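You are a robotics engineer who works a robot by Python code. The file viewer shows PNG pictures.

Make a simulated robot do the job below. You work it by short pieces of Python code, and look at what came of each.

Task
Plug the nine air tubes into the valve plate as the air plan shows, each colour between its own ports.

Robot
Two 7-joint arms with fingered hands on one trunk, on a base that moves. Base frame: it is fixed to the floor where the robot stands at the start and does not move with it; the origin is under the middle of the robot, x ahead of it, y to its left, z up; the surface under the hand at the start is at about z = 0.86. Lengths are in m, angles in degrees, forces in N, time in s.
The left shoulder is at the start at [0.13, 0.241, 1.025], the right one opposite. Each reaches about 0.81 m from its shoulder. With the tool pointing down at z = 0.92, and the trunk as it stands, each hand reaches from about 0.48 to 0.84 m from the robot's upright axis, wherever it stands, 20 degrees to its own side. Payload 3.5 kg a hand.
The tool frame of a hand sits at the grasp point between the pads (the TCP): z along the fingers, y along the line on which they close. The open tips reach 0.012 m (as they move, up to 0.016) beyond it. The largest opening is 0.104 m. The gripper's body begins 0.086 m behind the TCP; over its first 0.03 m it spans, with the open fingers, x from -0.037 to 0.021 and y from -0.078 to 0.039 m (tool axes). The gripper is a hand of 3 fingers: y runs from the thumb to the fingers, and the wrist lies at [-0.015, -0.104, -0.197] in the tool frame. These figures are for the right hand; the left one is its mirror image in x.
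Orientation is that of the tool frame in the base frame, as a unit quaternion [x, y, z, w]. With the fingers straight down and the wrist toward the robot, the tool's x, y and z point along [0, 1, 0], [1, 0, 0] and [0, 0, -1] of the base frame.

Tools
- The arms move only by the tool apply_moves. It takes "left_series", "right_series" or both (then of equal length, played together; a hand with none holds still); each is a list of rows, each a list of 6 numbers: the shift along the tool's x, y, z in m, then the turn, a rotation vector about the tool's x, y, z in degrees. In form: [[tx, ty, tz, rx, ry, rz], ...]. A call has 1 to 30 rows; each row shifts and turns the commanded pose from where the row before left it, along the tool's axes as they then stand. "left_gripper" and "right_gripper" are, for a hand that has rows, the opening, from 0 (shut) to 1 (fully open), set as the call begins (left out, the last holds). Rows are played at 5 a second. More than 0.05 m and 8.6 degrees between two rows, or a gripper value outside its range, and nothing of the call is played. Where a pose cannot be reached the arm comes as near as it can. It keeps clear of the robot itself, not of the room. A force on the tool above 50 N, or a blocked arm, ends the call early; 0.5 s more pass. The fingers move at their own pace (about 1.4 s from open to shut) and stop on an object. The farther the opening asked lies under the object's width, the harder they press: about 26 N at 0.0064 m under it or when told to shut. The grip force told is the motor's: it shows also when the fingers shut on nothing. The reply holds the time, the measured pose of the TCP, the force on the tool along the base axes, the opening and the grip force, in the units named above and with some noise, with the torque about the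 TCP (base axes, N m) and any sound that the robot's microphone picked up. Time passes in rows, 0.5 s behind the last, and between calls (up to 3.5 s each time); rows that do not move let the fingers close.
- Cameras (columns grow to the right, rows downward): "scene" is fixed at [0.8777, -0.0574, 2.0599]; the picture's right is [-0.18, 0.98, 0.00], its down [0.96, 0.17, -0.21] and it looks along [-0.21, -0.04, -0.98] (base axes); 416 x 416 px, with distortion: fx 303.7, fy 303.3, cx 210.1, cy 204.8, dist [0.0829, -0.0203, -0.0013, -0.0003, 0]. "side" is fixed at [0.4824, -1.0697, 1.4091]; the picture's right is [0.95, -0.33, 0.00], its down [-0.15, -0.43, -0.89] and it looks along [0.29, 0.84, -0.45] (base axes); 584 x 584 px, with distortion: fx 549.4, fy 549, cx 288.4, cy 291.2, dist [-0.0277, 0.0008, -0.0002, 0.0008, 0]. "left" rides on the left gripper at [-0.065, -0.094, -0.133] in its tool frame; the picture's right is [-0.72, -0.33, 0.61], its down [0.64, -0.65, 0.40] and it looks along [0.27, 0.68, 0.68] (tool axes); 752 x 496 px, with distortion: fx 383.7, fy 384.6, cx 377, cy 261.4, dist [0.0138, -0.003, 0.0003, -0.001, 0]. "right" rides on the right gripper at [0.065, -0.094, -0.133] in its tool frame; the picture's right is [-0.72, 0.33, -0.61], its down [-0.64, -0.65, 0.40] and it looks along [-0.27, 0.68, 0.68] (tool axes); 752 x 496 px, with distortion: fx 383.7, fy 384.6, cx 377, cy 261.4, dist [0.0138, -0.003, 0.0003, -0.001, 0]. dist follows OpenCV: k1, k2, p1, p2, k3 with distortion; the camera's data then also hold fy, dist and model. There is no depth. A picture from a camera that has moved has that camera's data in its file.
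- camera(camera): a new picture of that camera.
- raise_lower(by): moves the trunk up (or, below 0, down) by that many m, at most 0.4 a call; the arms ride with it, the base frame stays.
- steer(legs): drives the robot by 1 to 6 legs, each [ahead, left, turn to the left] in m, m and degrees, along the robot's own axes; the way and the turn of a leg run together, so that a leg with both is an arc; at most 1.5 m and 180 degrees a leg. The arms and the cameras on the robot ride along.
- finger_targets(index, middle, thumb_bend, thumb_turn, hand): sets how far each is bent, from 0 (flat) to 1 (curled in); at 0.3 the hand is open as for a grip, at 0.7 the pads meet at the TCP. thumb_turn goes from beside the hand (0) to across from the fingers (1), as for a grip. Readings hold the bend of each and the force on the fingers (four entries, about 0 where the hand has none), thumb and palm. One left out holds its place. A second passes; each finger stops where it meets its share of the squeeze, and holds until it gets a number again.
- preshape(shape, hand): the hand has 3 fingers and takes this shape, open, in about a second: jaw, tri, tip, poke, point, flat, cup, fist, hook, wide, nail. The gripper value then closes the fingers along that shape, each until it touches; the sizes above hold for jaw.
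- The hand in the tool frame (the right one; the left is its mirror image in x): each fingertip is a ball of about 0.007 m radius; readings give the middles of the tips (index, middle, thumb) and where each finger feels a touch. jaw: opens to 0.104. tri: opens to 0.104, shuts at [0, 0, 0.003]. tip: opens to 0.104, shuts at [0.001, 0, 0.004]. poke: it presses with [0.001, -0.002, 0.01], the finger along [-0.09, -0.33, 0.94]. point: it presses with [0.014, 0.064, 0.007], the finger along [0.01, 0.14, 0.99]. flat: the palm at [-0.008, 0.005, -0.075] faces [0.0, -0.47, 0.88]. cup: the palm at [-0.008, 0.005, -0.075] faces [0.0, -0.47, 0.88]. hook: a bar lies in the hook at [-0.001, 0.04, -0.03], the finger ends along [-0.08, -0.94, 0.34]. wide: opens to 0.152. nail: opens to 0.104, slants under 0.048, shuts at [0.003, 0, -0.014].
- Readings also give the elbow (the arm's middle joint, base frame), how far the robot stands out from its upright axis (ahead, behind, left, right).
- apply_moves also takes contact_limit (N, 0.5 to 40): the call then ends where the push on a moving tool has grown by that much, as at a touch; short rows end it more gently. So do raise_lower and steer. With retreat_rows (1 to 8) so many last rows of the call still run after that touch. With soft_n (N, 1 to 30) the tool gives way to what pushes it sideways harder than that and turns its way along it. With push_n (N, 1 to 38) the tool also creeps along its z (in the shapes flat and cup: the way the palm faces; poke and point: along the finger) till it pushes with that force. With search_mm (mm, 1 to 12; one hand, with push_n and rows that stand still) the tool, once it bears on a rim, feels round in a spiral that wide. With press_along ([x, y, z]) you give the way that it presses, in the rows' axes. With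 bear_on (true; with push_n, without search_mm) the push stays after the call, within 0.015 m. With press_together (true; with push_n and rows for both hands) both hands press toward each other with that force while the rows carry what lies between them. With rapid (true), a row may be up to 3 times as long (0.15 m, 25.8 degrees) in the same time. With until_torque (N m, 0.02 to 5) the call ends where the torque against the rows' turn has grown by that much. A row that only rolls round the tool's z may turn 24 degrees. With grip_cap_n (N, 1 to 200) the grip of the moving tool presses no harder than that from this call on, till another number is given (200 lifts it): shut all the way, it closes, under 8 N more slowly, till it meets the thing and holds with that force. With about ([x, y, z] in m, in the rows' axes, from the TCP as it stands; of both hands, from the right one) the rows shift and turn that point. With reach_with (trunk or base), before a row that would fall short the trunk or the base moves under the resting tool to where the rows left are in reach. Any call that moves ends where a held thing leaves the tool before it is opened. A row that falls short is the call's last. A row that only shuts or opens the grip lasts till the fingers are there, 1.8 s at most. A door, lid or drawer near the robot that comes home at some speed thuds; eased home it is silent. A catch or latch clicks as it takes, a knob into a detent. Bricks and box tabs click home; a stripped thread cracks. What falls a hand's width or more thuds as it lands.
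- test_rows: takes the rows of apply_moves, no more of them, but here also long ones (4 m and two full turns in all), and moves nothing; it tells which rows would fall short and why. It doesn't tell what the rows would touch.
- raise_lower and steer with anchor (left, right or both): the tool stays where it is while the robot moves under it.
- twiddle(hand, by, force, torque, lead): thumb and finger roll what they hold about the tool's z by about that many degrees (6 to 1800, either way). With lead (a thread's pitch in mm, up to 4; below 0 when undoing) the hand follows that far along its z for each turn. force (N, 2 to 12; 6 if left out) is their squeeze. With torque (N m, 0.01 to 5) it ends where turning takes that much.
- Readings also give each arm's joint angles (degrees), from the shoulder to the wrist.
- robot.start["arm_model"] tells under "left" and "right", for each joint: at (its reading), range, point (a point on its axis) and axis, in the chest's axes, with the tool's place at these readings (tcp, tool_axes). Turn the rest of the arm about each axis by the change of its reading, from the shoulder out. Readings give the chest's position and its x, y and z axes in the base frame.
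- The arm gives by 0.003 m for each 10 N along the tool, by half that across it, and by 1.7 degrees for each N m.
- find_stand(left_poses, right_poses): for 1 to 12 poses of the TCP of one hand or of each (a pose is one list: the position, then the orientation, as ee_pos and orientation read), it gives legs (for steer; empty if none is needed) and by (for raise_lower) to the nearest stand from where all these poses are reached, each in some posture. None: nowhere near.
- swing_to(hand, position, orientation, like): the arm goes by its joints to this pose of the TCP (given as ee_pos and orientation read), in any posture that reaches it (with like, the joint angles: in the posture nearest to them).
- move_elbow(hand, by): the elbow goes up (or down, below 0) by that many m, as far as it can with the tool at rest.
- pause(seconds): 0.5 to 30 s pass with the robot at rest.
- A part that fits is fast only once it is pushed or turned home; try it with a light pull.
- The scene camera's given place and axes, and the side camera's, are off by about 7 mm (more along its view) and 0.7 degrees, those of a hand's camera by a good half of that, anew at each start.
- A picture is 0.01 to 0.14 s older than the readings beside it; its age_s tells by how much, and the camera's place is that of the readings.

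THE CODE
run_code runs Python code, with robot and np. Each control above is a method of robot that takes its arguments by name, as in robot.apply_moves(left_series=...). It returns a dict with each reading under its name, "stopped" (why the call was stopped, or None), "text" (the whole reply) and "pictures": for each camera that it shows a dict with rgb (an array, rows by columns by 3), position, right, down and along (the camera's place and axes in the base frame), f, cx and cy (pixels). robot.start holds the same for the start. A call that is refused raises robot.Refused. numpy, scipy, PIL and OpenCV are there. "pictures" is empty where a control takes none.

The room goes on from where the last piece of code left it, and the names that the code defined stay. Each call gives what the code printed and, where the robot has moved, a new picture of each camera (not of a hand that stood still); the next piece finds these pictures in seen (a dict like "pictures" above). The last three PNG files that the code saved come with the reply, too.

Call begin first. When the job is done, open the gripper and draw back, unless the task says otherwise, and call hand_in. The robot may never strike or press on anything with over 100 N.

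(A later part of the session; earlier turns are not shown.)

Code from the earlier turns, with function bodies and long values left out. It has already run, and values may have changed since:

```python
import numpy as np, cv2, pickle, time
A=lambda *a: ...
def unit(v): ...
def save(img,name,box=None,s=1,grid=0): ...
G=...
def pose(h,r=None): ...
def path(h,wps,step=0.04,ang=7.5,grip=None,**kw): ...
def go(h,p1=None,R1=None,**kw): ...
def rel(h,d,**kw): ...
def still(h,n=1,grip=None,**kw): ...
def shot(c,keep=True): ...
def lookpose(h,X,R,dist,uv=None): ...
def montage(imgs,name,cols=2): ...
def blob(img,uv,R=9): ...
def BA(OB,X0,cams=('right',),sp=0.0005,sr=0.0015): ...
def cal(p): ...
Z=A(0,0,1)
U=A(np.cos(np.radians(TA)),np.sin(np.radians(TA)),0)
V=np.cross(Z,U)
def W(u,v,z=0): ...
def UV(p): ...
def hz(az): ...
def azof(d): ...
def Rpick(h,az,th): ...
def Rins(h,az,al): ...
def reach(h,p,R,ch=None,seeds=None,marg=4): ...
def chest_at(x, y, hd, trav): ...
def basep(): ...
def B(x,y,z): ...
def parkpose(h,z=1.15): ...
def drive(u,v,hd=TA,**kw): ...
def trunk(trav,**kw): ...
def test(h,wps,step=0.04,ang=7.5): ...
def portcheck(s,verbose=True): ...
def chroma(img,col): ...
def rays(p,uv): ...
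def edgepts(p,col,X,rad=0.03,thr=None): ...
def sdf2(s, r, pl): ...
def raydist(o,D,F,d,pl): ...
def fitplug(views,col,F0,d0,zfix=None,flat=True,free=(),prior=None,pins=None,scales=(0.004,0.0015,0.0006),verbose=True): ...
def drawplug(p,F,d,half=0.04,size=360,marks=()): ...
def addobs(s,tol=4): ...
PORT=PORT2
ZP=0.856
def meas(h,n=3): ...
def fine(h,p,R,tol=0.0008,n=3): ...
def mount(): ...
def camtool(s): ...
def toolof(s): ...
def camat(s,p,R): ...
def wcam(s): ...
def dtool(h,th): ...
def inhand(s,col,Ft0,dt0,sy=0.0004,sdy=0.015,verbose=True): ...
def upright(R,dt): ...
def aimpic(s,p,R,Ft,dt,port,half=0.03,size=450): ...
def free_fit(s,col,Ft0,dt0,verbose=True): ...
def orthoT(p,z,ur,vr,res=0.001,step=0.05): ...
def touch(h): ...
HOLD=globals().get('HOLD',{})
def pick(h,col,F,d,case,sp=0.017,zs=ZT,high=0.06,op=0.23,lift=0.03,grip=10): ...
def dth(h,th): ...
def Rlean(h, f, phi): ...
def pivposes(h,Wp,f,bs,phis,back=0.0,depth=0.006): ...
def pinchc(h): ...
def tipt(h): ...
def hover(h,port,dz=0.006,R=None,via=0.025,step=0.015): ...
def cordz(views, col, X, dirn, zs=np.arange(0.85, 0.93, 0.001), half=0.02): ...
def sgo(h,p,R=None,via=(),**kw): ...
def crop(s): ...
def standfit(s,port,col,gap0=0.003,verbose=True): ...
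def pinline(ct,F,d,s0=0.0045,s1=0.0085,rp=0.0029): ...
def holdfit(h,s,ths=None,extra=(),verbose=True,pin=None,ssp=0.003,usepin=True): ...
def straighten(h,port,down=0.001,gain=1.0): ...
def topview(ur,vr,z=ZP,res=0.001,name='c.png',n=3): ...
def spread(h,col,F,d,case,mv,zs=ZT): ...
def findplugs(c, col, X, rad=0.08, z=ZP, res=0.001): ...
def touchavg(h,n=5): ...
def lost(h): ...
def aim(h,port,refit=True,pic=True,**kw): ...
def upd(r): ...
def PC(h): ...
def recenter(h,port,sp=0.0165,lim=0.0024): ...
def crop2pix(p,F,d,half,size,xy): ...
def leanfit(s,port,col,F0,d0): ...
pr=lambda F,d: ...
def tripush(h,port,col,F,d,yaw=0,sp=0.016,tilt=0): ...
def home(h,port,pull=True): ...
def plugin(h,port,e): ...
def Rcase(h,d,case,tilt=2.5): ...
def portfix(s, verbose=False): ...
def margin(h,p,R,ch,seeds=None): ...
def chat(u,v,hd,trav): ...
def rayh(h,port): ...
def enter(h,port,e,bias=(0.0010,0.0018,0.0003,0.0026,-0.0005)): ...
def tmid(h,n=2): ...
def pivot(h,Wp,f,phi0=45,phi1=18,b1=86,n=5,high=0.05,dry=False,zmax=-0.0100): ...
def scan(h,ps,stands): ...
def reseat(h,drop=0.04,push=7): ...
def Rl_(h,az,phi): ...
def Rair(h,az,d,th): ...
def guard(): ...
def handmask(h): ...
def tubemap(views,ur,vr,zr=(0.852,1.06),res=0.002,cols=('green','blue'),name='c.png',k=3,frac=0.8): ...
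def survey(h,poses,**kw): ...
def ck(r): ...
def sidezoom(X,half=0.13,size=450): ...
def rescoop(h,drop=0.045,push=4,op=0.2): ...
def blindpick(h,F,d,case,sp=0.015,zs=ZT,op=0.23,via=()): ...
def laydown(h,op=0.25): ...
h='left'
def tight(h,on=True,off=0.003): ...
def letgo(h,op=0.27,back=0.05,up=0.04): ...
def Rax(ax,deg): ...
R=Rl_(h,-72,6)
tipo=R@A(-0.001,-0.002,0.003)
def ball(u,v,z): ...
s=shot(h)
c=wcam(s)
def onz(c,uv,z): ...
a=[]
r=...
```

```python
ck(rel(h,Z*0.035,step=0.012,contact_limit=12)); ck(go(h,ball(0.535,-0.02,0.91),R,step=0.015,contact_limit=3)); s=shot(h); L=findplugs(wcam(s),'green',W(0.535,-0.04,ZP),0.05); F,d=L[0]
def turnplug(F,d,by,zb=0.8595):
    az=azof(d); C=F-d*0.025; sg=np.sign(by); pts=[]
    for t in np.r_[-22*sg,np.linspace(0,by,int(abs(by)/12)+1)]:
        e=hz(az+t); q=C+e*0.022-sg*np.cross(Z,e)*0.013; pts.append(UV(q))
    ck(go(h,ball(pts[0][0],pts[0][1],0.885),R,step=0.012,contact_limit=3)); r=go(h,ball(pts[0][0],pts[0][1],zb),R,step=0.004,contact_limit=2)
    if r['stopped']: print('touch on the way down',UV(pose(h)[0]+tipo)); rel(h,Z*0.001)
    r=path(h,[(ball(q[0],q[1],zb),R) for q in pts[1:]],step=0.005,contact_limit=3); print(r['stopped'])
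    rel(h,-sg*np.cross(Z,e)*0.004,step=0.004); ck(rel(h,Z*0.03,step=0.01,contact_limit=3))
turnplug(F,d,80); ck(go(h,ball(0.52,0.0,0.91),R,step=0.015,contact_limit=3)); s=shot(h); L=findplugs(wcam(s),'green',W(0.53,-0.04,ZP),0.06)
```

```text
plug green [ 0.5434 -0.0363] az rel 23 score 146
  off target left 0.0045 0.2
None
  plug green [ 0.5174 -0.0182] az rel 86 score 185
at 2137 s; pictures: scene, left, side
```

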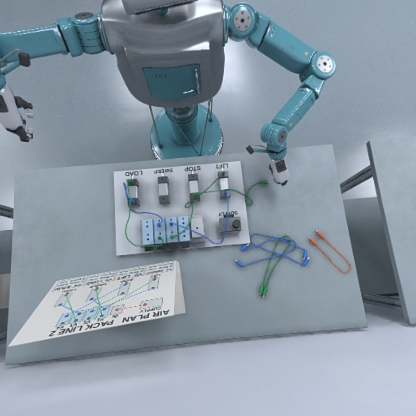

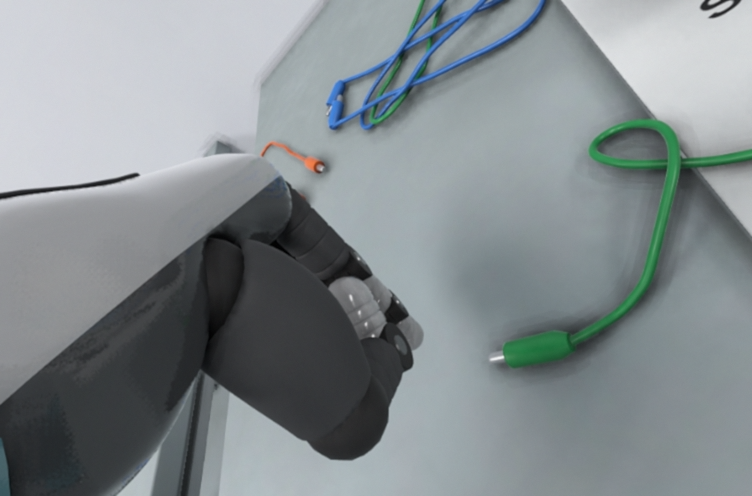

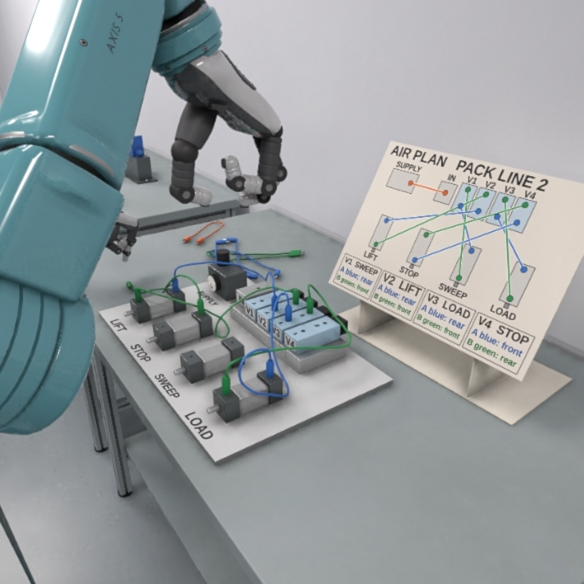

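```python
F,d=L[0]; turnplug(F,d,105); ck(go(h,ball(0.49,-0.01,0.91),R,step=0.015,contact_limit=3)); s=shot(h); L=findplugs(wcam(s),'green',W(0.50,-0.04,ZP),0.06)
F,d=L[0]; Rp=Rcase(h,d,'A'); pp_=F-d*0.0155; pp_[2]=0.845
print(test(h,[(pp_+Z*0.08,Rp),(pp_,Rp)])[:600])
```

```text
None
  plug green [ 0.4812 -0.0399] az rel 137 score 160
every row is in reach
left fingertips at the last pose, as now bent (base frame): [[0.487, 0.083, 0.842], [0.5, 0.083, 0.892], [0.486, 0.089, 0.886]]
at 2149 s; pictures: scene, left, side
```

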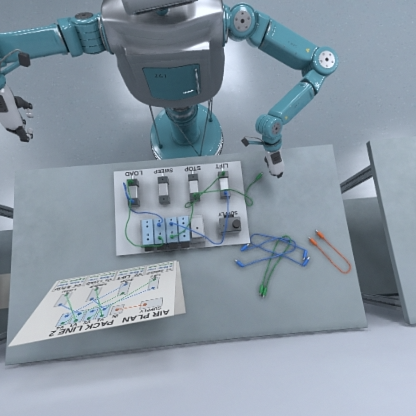

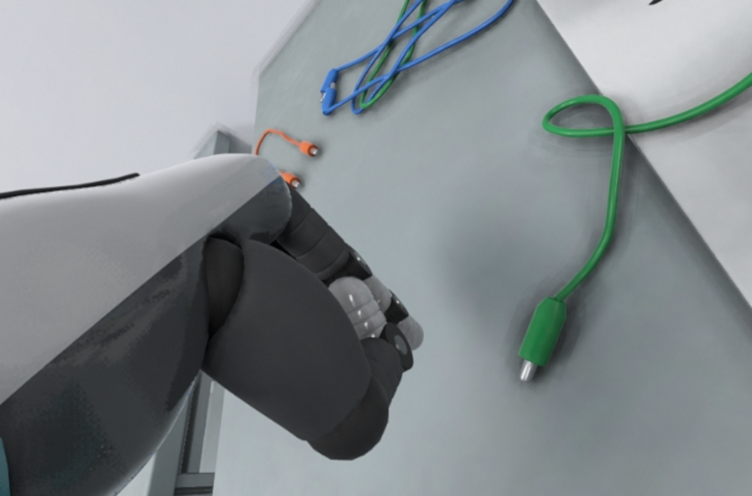

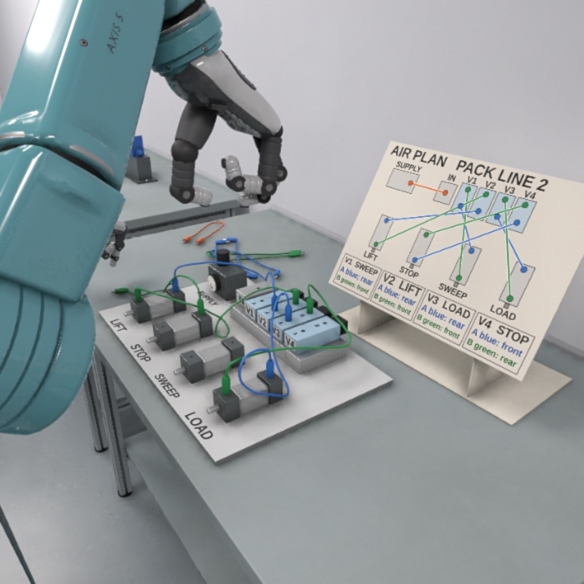

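```python
rel(h,Z*0.04,step=0.02); upd(robot.preshape(shape='nail',hand=h)); still(h,1,grip=0.23)
sgo(h,pp_+Z*0.09,Rp,ang=8)
pick(h,'green',F,d,'A',sp=0.0155); print(tmid(h,3)*1000)
```

```text
(touch)
  touch z 0.843 expected 0.842
  w 0.0245 ff [0.1, 0.0, 0.0, 0.1, 0.4] F [1.4, 0.5, 0.3] tips [[-2.1, 19.2, -14.3], [-3.0, -20.0, -14.9]] touch [None, None, [0.3, -20.7, -8.2]]
  w 0.0084 ff [5.4, 0.0, 0.1, 0.0, 7.0] F [-1.2, -0.3, 3.1] tips [[-2.4, 9.1, -14.0], [-2.4, -12.5, -15.7]] touch [[-4.0, 5.5, -14.1], None, [-2.5, -9.5, -12.5]]
  in tool F [-18.8  -0.4 -13.2] d [-0.998 -0.067 -0.   ] pinch at 15.6 mm
  w 0.0071 ff [9.5, 0.0, 0.0, 0.0, 9.6] F [-0.1, 0.3, -0.5] tips [[-2.7, 9.6, -14.0], [-1.8, -13.1, -14.3]] touch [[-2.9, 4.5, -13.8], None, [-2.0, -8.0, -14.2]]
[ -2.4333  -1.7167 -14.4   ]
at 2168 s; pictures: scene, left, side, a.png
```

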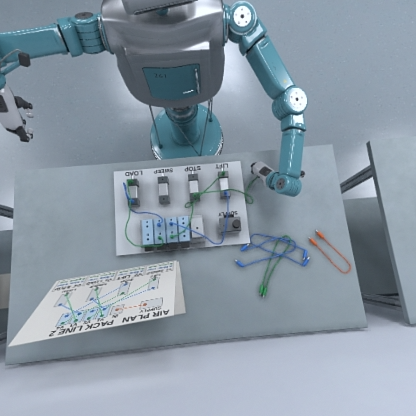

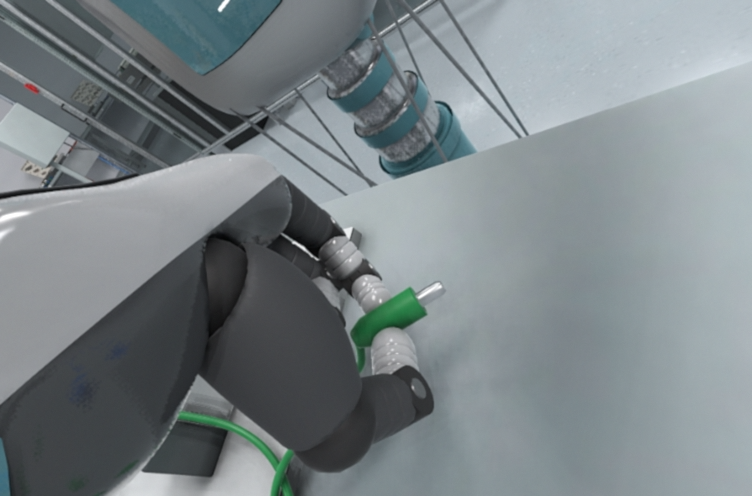

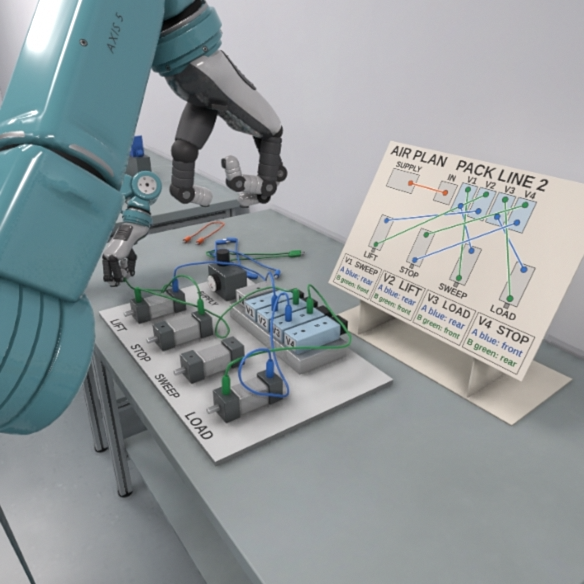

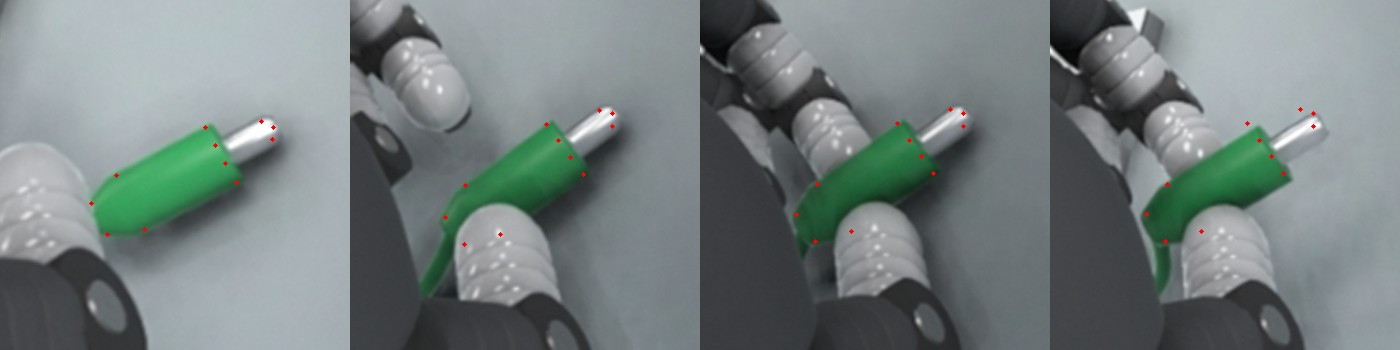

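```python
HOLD[h]['th']=0.0
p,R=pose(h)
ck(sgo(h,W(0.49,-0.07,0.97),R,step=0.02,contact_limit=3))
wp=[(W(0.49,-0.10,1.04),Rl_(h,180,0)),(W(0.49,-0.14,1.11),Rl_(h,-135,0)),(W(0.50,-0.17,1.16),Rl_(h,-90,10))]
print(test(h,wp)[:200]); ck(path(h,wp,step=0.015,ang=6)); print(tmid(h,2)*1000,G['st'][h+'_force'])
save(sidezoom(W(0.52,-0.25,1.02),0.22,700),'b.png')
```

```text
every row is in reach
left fingertips at the last pose, as now bent (base frame): [[0.537, -0.034, 1.173], [0.525, -0.033, 1.218], [0.515, -0.04, 1.174]]
[ -2.5    -2.025 -13.95 ] [-0.1, 0.9, 0.1]
at 2179 s; pictures: scene, left, side, b.png
```

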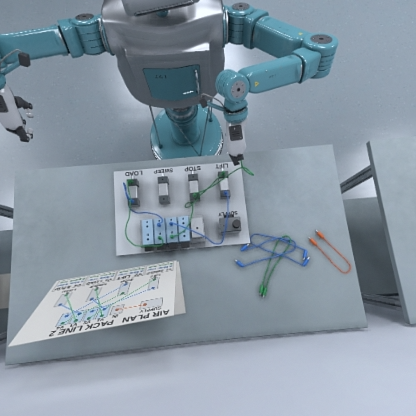

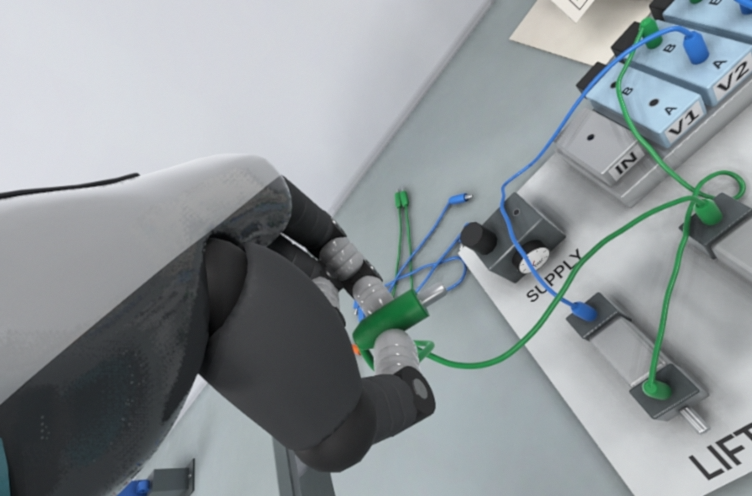

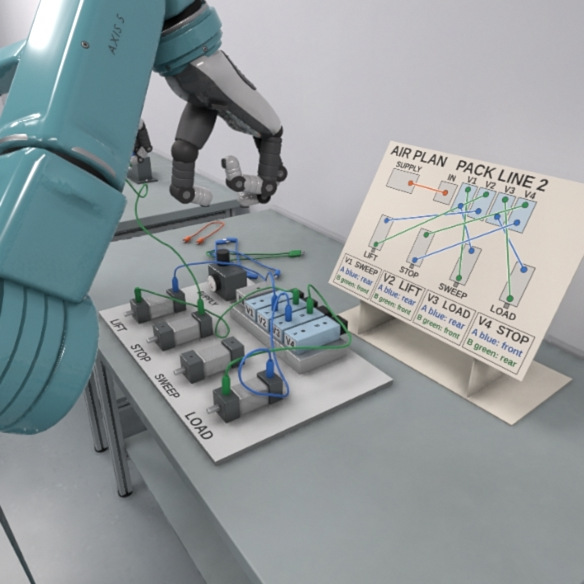

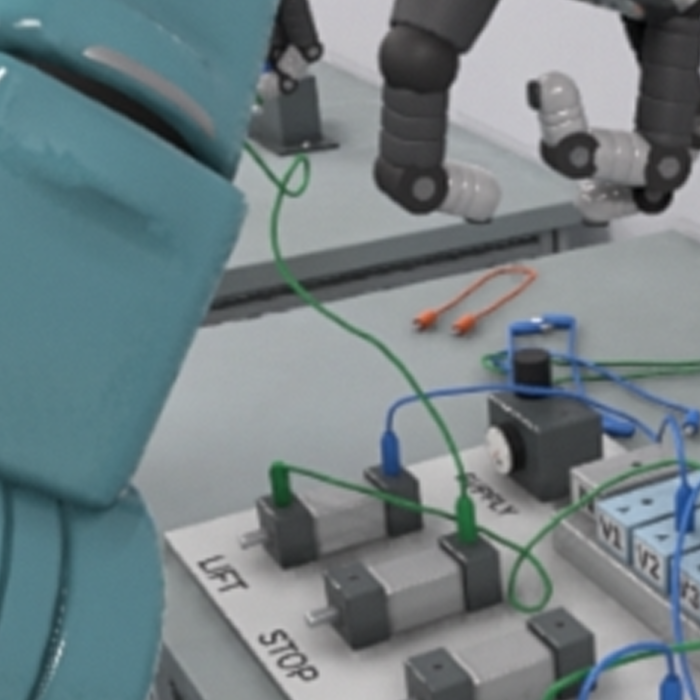

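```python
drive(-0.02,-0.55); print(UV(pose(h)[0]))
ck(sgo(h,W(0.48,-0.37,1.03),Rl_(h,-90,35),step=0.015,ang=5)); still(h,1); print(tmid(h,2)*1000)
pivot(h,PORT['SWEEPf']+V*0.020,-V,dry=True)
save(sidezoom(W(0.52,-0.35,0.97),0.2,700),'c.png')
```

```text
base [-0.0192 -0.5535] 15.5
[ 0.4783 -0.3639  1.1593]
[ -2.85   -1.675 -14.75 ]
at 2185 s; pictures: scene, right, left, side, c.png
```

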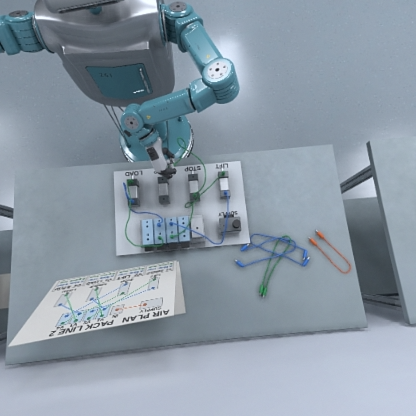

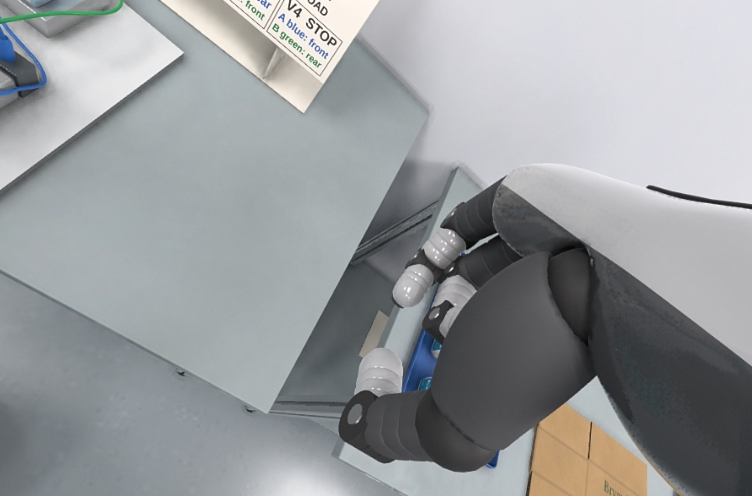

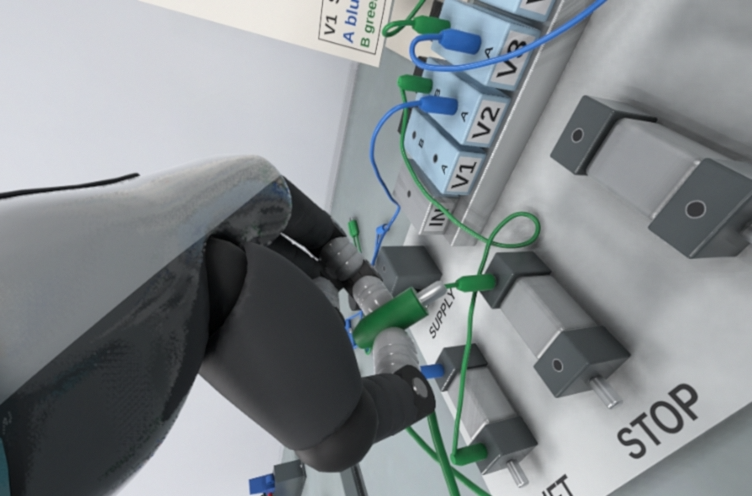

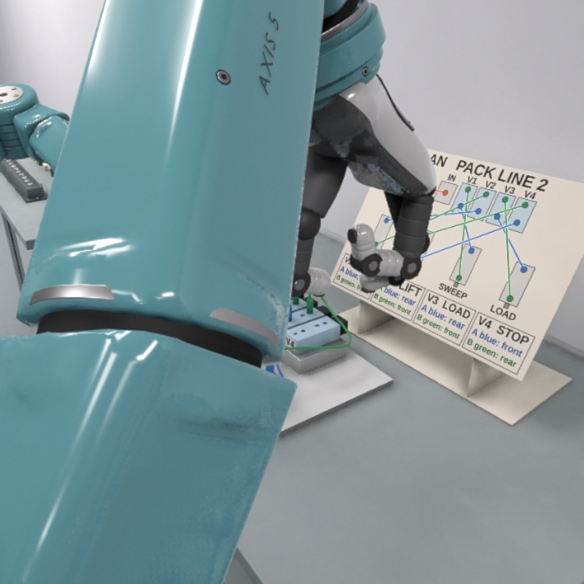

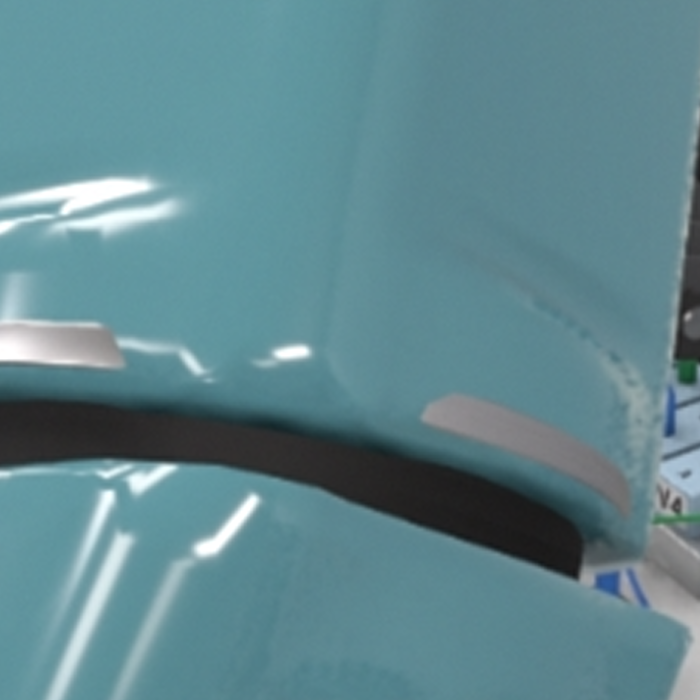

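```python
pivot(h,PORT['SWEEPf']+V*0.020,-V); print(HOLD[h]); topview((0.30,0.80),(-0.65,-0.10),z=0.92,res=0.0008)
```

```text
pivot 0:x2.6,z-14.1,g10 14:x3.2,z-14.5,g10 27:x2.4,z-14.8,g10 41:x2.6,z-14.7,g10 54:x2.9,z-14.4,g10 68:x3.0,z-13.4,g10 free z-13.9
  hold d [-0.48 -0.02  0.88] th 61.1 sp 17.1 off [-0.8 -0.1 -0.4] tip [-17.9  -2.9  10.5] score 145 pin 12.2/-0.10*
{'col': 'green', 'case': 'A', 'sp': 0.017079608285437402, 'th': np.float64(61.111827329294925), 'sx': -1, 'F': array([-0.0121, -0.0026, -0.    ]), 'd': array([-0.483 , -0.0243,  0.8753])}
at 2200 s; pictures: scene, left, side, b.png, c.png
```

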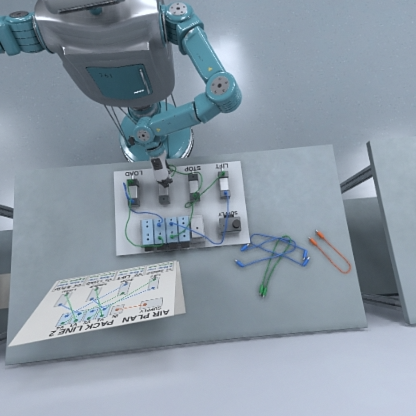

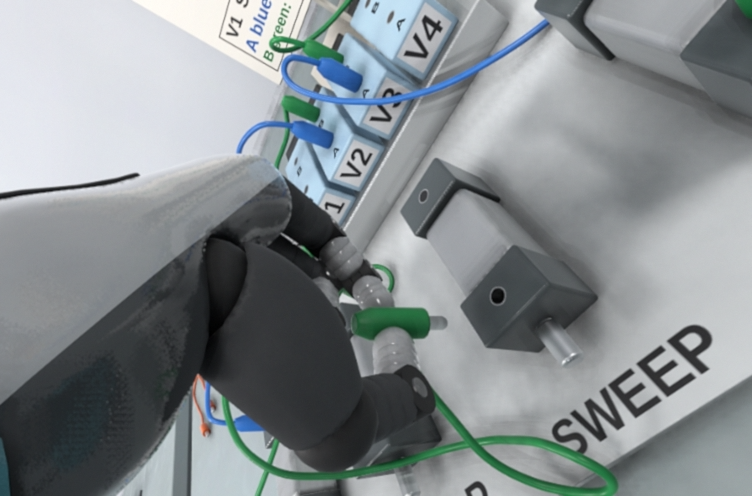

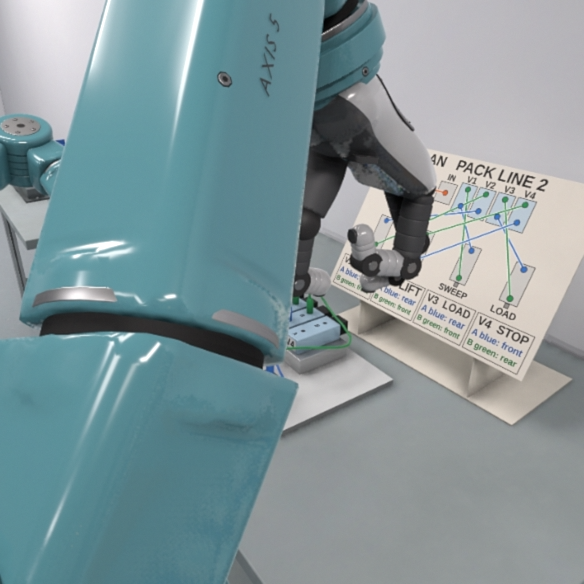

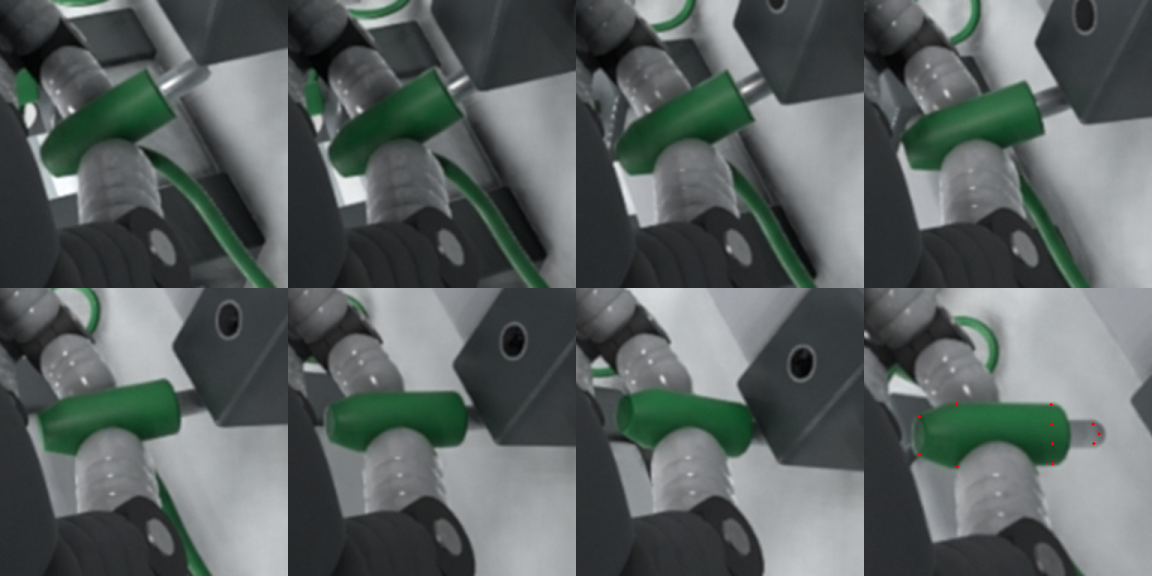

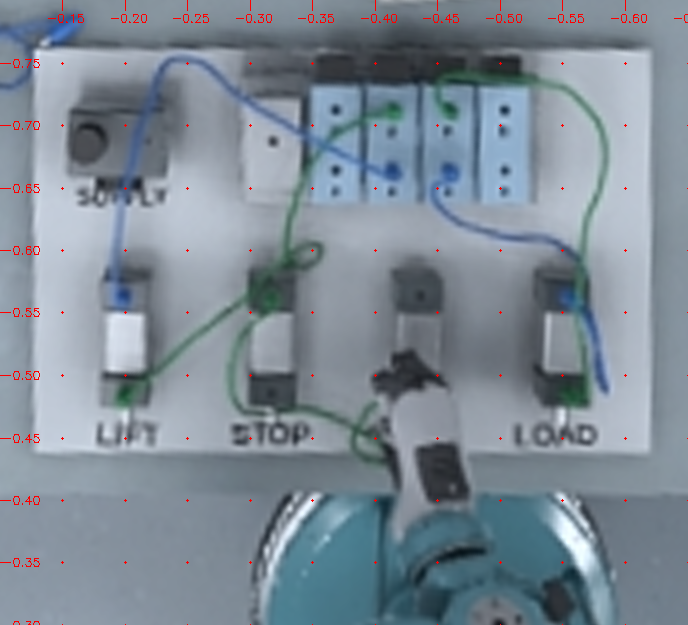

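```python
ck(rel(h,Z*0.19+U*0.02,step=0.012,contact_limit=3)); print(UV(pose(h)[0]))
drive(0.06,-0.66); trunk(0.23); print(UV(pose(h)[0]),G['st'][h+'_force'])
s=shot(h); holdfit(h,s); 
Rv=upright(Rl_(h,-90,30),HOLD[h]['d'])
hover(h,'V4B',dz=0.045,via=0.05,R=Rv); s=shot(h); save(s['rgb'],'b.png'); topview((0.40,0.80),(-0.65,-0.15),z=0.95,res=0.0007); print(G['st'][h+'_force'])
```

```text
[ 0.5025 -0.4048  1.1202]
base [ 0.0546 -0.6548] 15.5
[ 0.5802 -0.5096  1.0737] [-0.7, 0.3, -0.4]
  hold d [-0.71 -0.08  0.7 ] th 44.7 sp 16.8 off [-1.3  0.1 -1.3] tip [-24.7  -4.2   4.4] score 85 pin 2.6/0.50*
[0.4, -0.2, -0.1]
at 2216 s; pictures: scene, right, left, side, b.png, c.png
```

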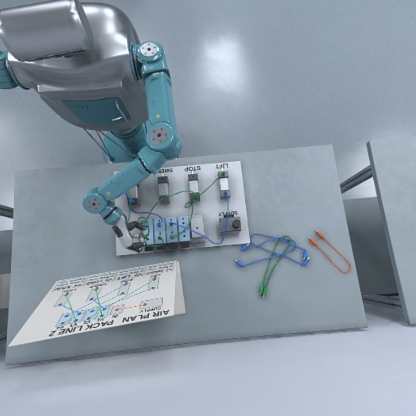

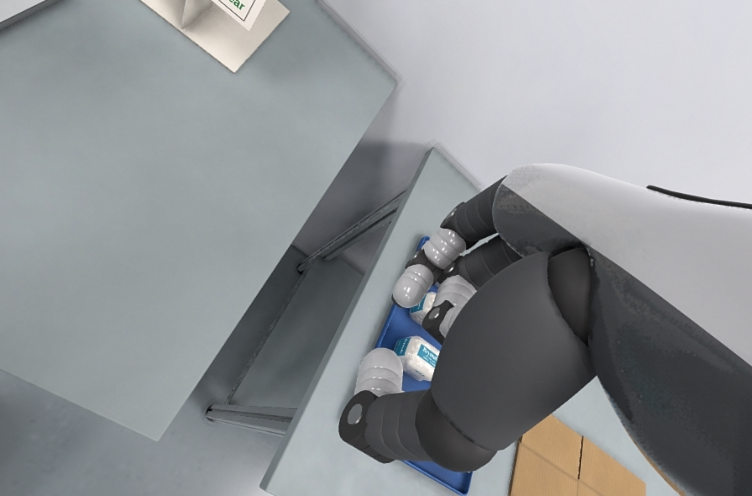

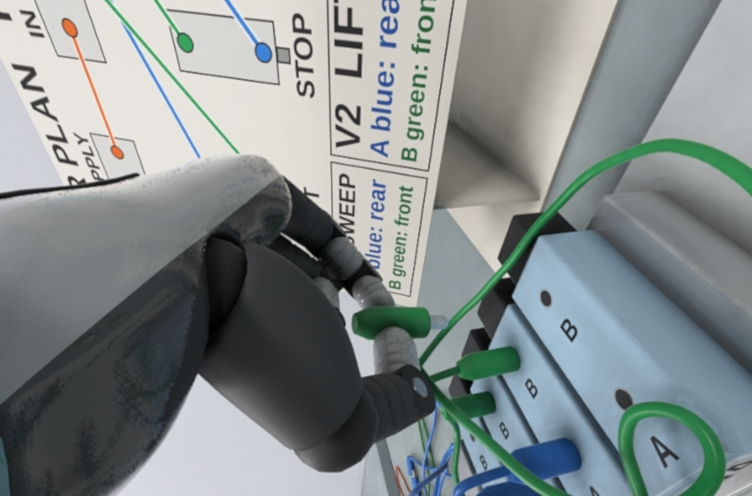

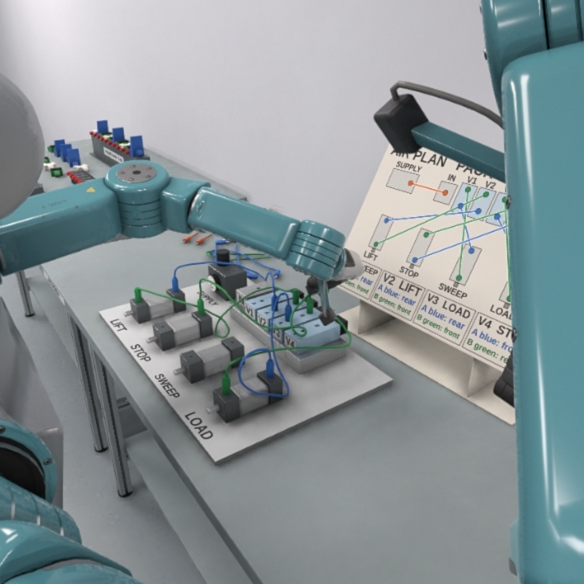

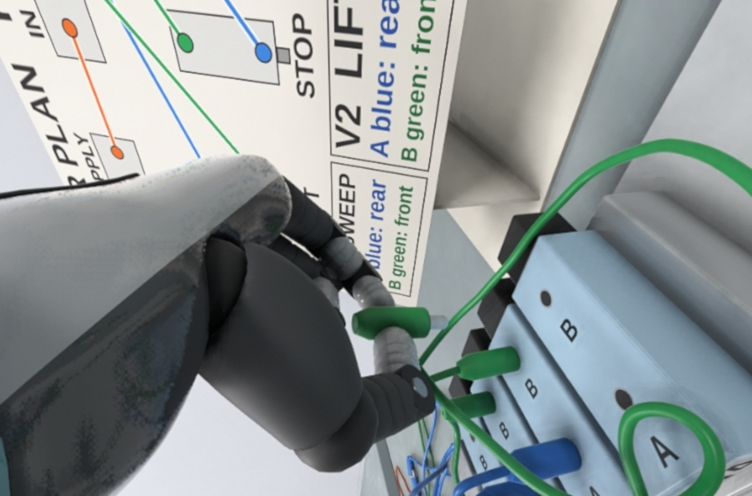

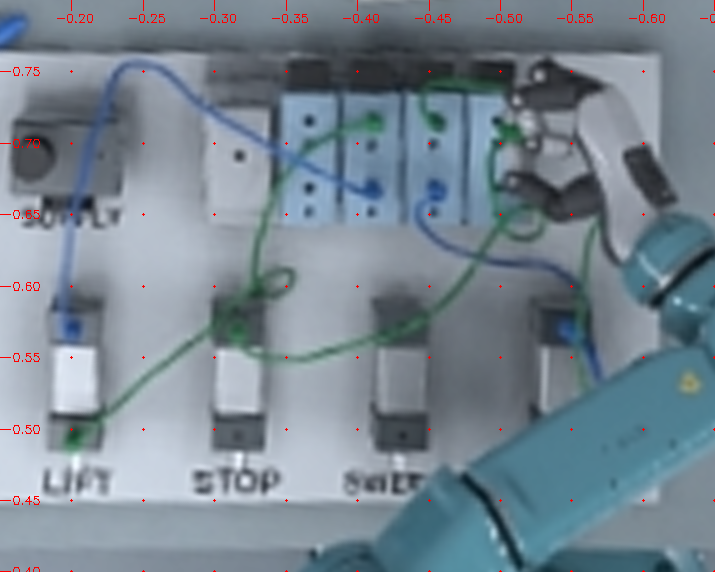

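```python
H=HOLD[h]; H.update(th=60.0,F=A(-0.0121,-0.0026,0.0),d=unit(A(-0.49,-0.0243,0.87)),sp=0.017)
s=shot(h); F,d=holdfit(h,s,ths=[54,60,66]); save(drawplug(camtool(s),F,d,0.03,500),'b.png')
hover(h,'V4B',dz=0.012,via=0); e=aim(h,'V4B')
```

```text
hold d [-0.49 -0.02  0.87] th 60.9 sp 17.6 off [-0.9 -0.  -0.5] tip [-18.2  -2.6  10.8] score 157 pin 6.2/-0.20*
  tip-port [-1.7 -1.9 12.8] lean [-2.9 -3.8] th 57 sp 17.1 off 1.2 ports 3 True Fz -0.3
at 2217 s; pictures: scene, left, side, b.png, a.png
```

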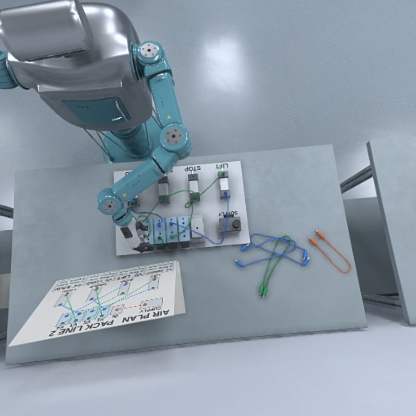

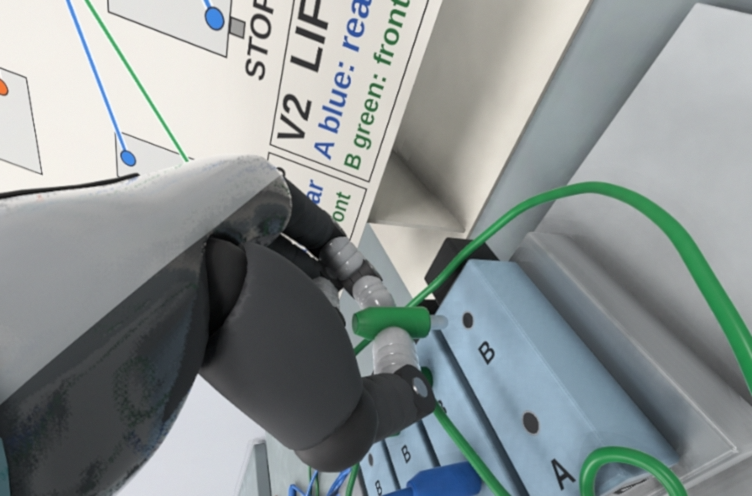

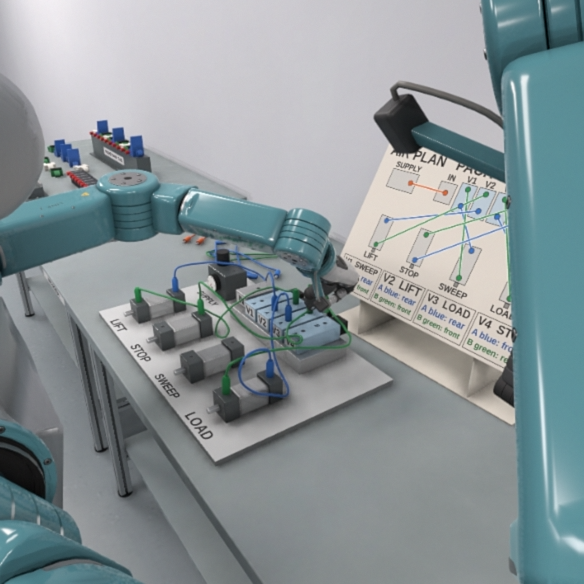

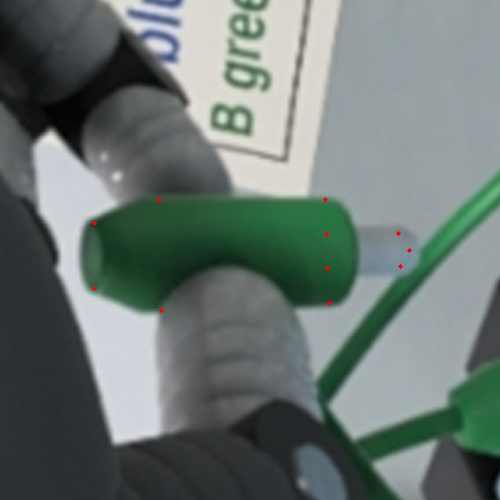

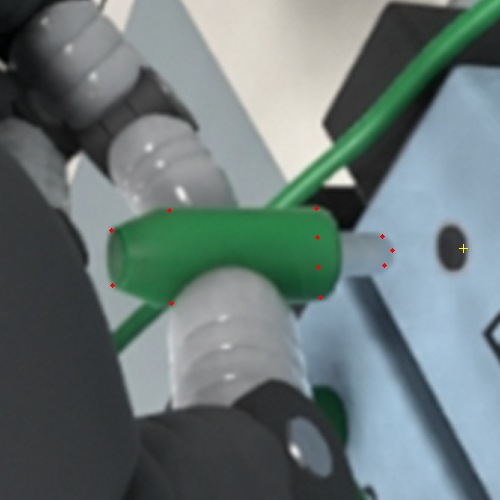

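```python
e=aim(h,'V4B'); e=enter(h,'V4B',e)
```

```text
tip-port [-2.5 -2.  13. ] lean [-4.4 -4. ] th 57 sp 17.0 off 1.2 ports 3 True Fz -0.3
  tip-port [0.9 0.7 9.2] lean [-4.1 -3.4] th 57 sp 17.1 off 1.2 ports 3 True Fz -0.2
  (touch)
  tip-port [ 1.2 -0.2 -0.7] lean [-3.8 -4.3] th 56 sp 16.5 off 1.5 ports 1 False Fz 1.1
  (touch)
  tip-port [ 1.   1.2 -1. ] lean [-4.5 -6.7] th 54 sp 16.5 off 1.5 ports 1 False Fz 1.4
  tip-port [-0.  -1.1 -2.9] lean [-3.2 -6.6] th 54 sp 16.3 off 1.5 ports 1 False Fz 2.0
  w 0.0065 ff [11.0, 0.0, 0.0, 0.0, 11.5] F [-0.5, 0.7, 4.4] tips [[-3.2, 8.7, -14.5], [-1.8, -12.7, -14.9]] touch [[-2.4, 4.9, -14.0], None, [-3.1, -7.4, -12.8]]
  tip-port [-0.6 -1.1 -4.1] lean [-4.4 -3.1] th 58 sp 15.9 off 1.4 ports 1 False Fz 4.4
  tip-port [-1.6 -1.1 -5.3] lean [-5.7 -2.9] th 58 sp 15.6 off 1.7 ports 1 False Fz 4.4
  w 0.0068 ff [11.9, 0.0, 0.0, 0.1, 9.4] F [3.0, 1.2, 4.1] tips [[-3.2, 8.7, -14.5], [-2.0, -13.1, -16.5]] touch [[-4.3, 5.1, -11.6], None, [-3.2, -8.3, -16.1]]
  tip-port [-1.5 -0.8 -5.9] lean [-3.6 -1.1] th 60 sp 15.4 off 1.8 ports 1 False Fz 4.1
  w 0.0068 ff [11.9, 0.0, 0.0, 0.1, 9.4] F [3.0, 1.2, 4.1] tips [[-3.2, 8.7, -14.5], [-2.0, -13.1, -16.5]] touch [[-4.3, 5.1, -11.6], None, [-3.2, -8.3, -16.1]]
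at 2233 s; pictures: scene, left, side, a.png
```

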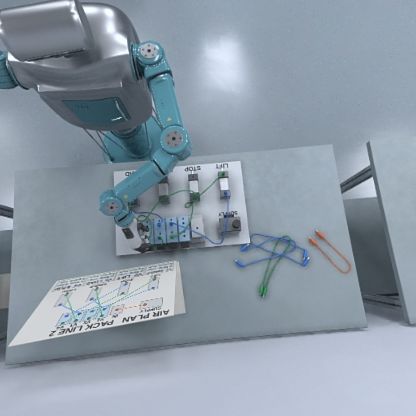

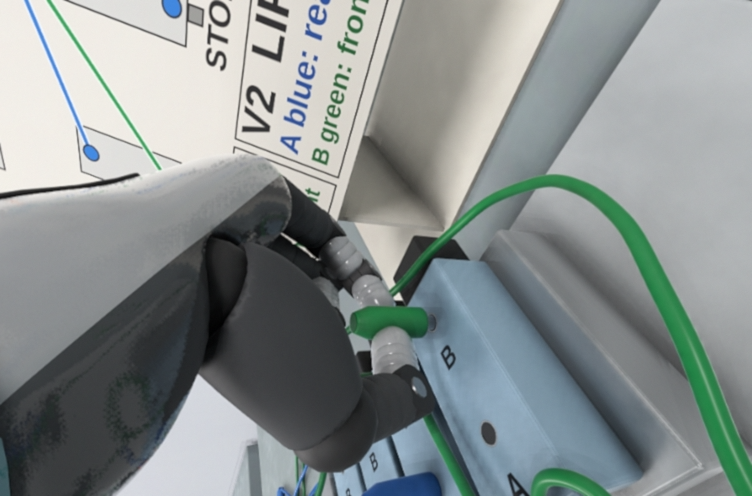

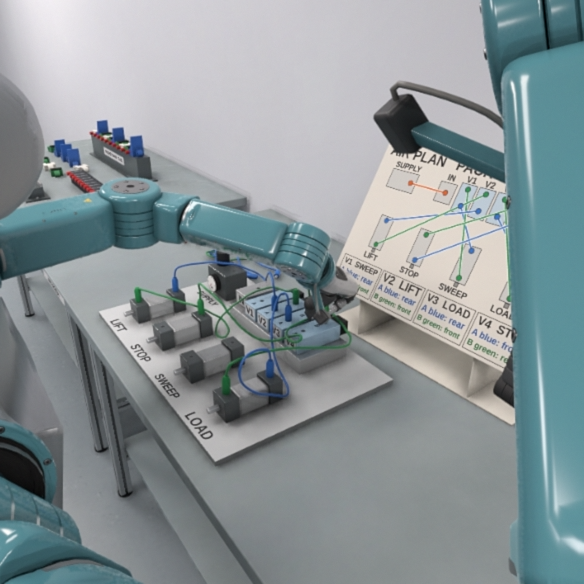

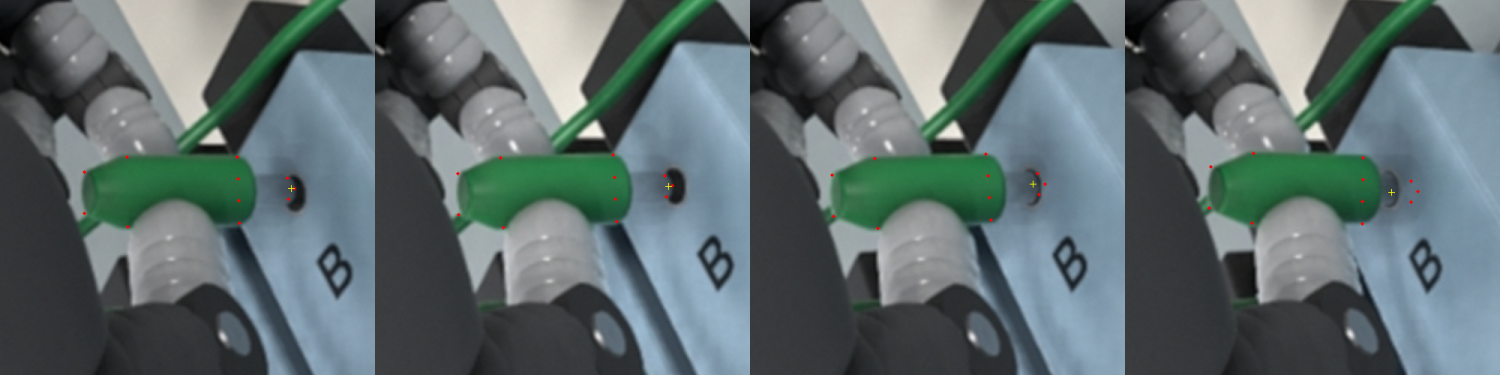

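```python
home(h,'V4B')
```

```text
>> heard: snap
  F[1.5, 0.2, 8.6] gap 5.4 lean [-1.  1.] sp 14.3 off 1.2
  F[2.1, 1.0, 10.5] gap 4.2 lean [1. 4.] sp 14.2 off 1.4
  F[1.6, 1.6, 8.3] gap 1.9 lean [1. 3.] sp 14.0 off 1.4
  F[2.0, 0.9, 10.7] gap 0.5 lean [1. 3.] sp 13.9 off 1.3
  pull [3.4, 0.1, -2.6]  standing: gap 0.5 mm xy [ 0.1 -0.2] lean [0.4 1.3]
at 2245 s; pictures: scene, left, side, b.png
```

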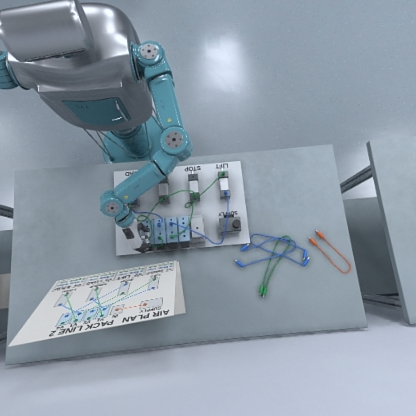

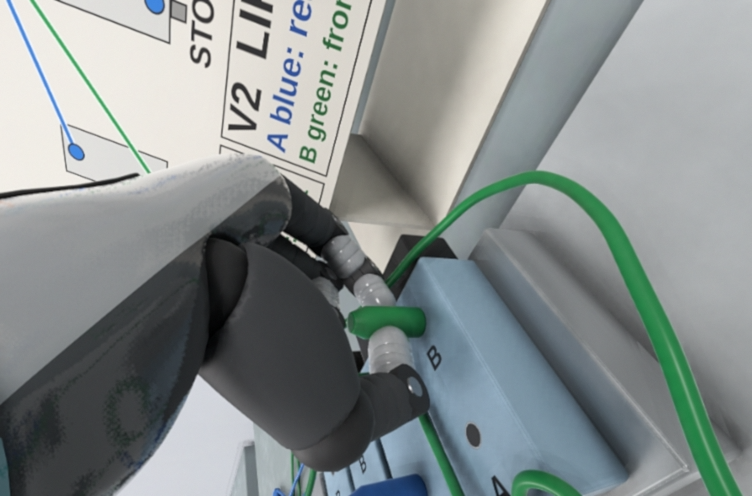

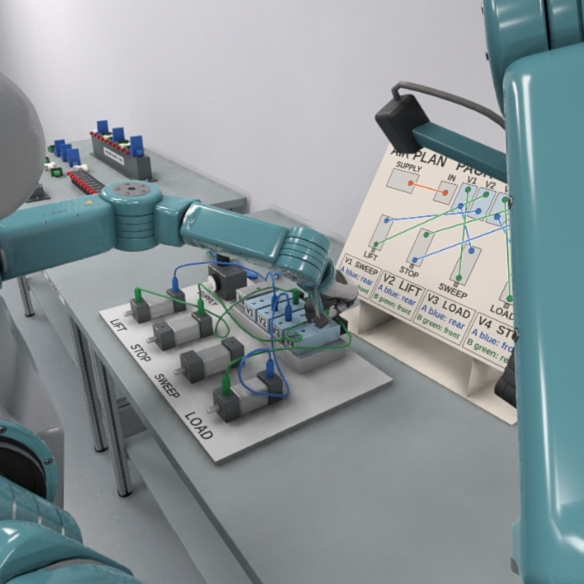

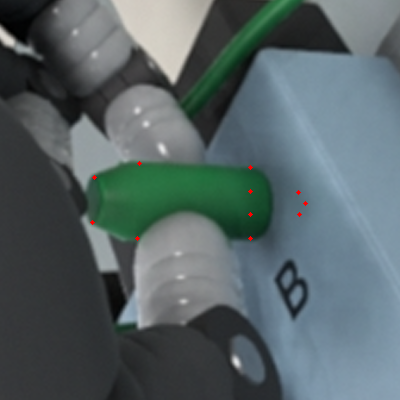

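```python
letgo(h); s=shot(h); standfit(s,'V4B','green',0.0); save(s['rgb'],'b.png'); topview((0.40,0.80),(-0.65,-0.15),z=0.95,res=0.0007)
```

```text
w 0.0288 ff [0.1, 0.0, 0.1, 0.1, 0.1] F [-0.1, 0.8, 0.6] tips [[-2.4, 20.6, -13.9], [-1.6, -21.5, -14.6]] touch None
  standing: gap 0.7 mm xy [-0.1 -0.1] lean [-3.7 -1. ]
at 2252 s; pictures: scene, left, side, b.png, c.png
```

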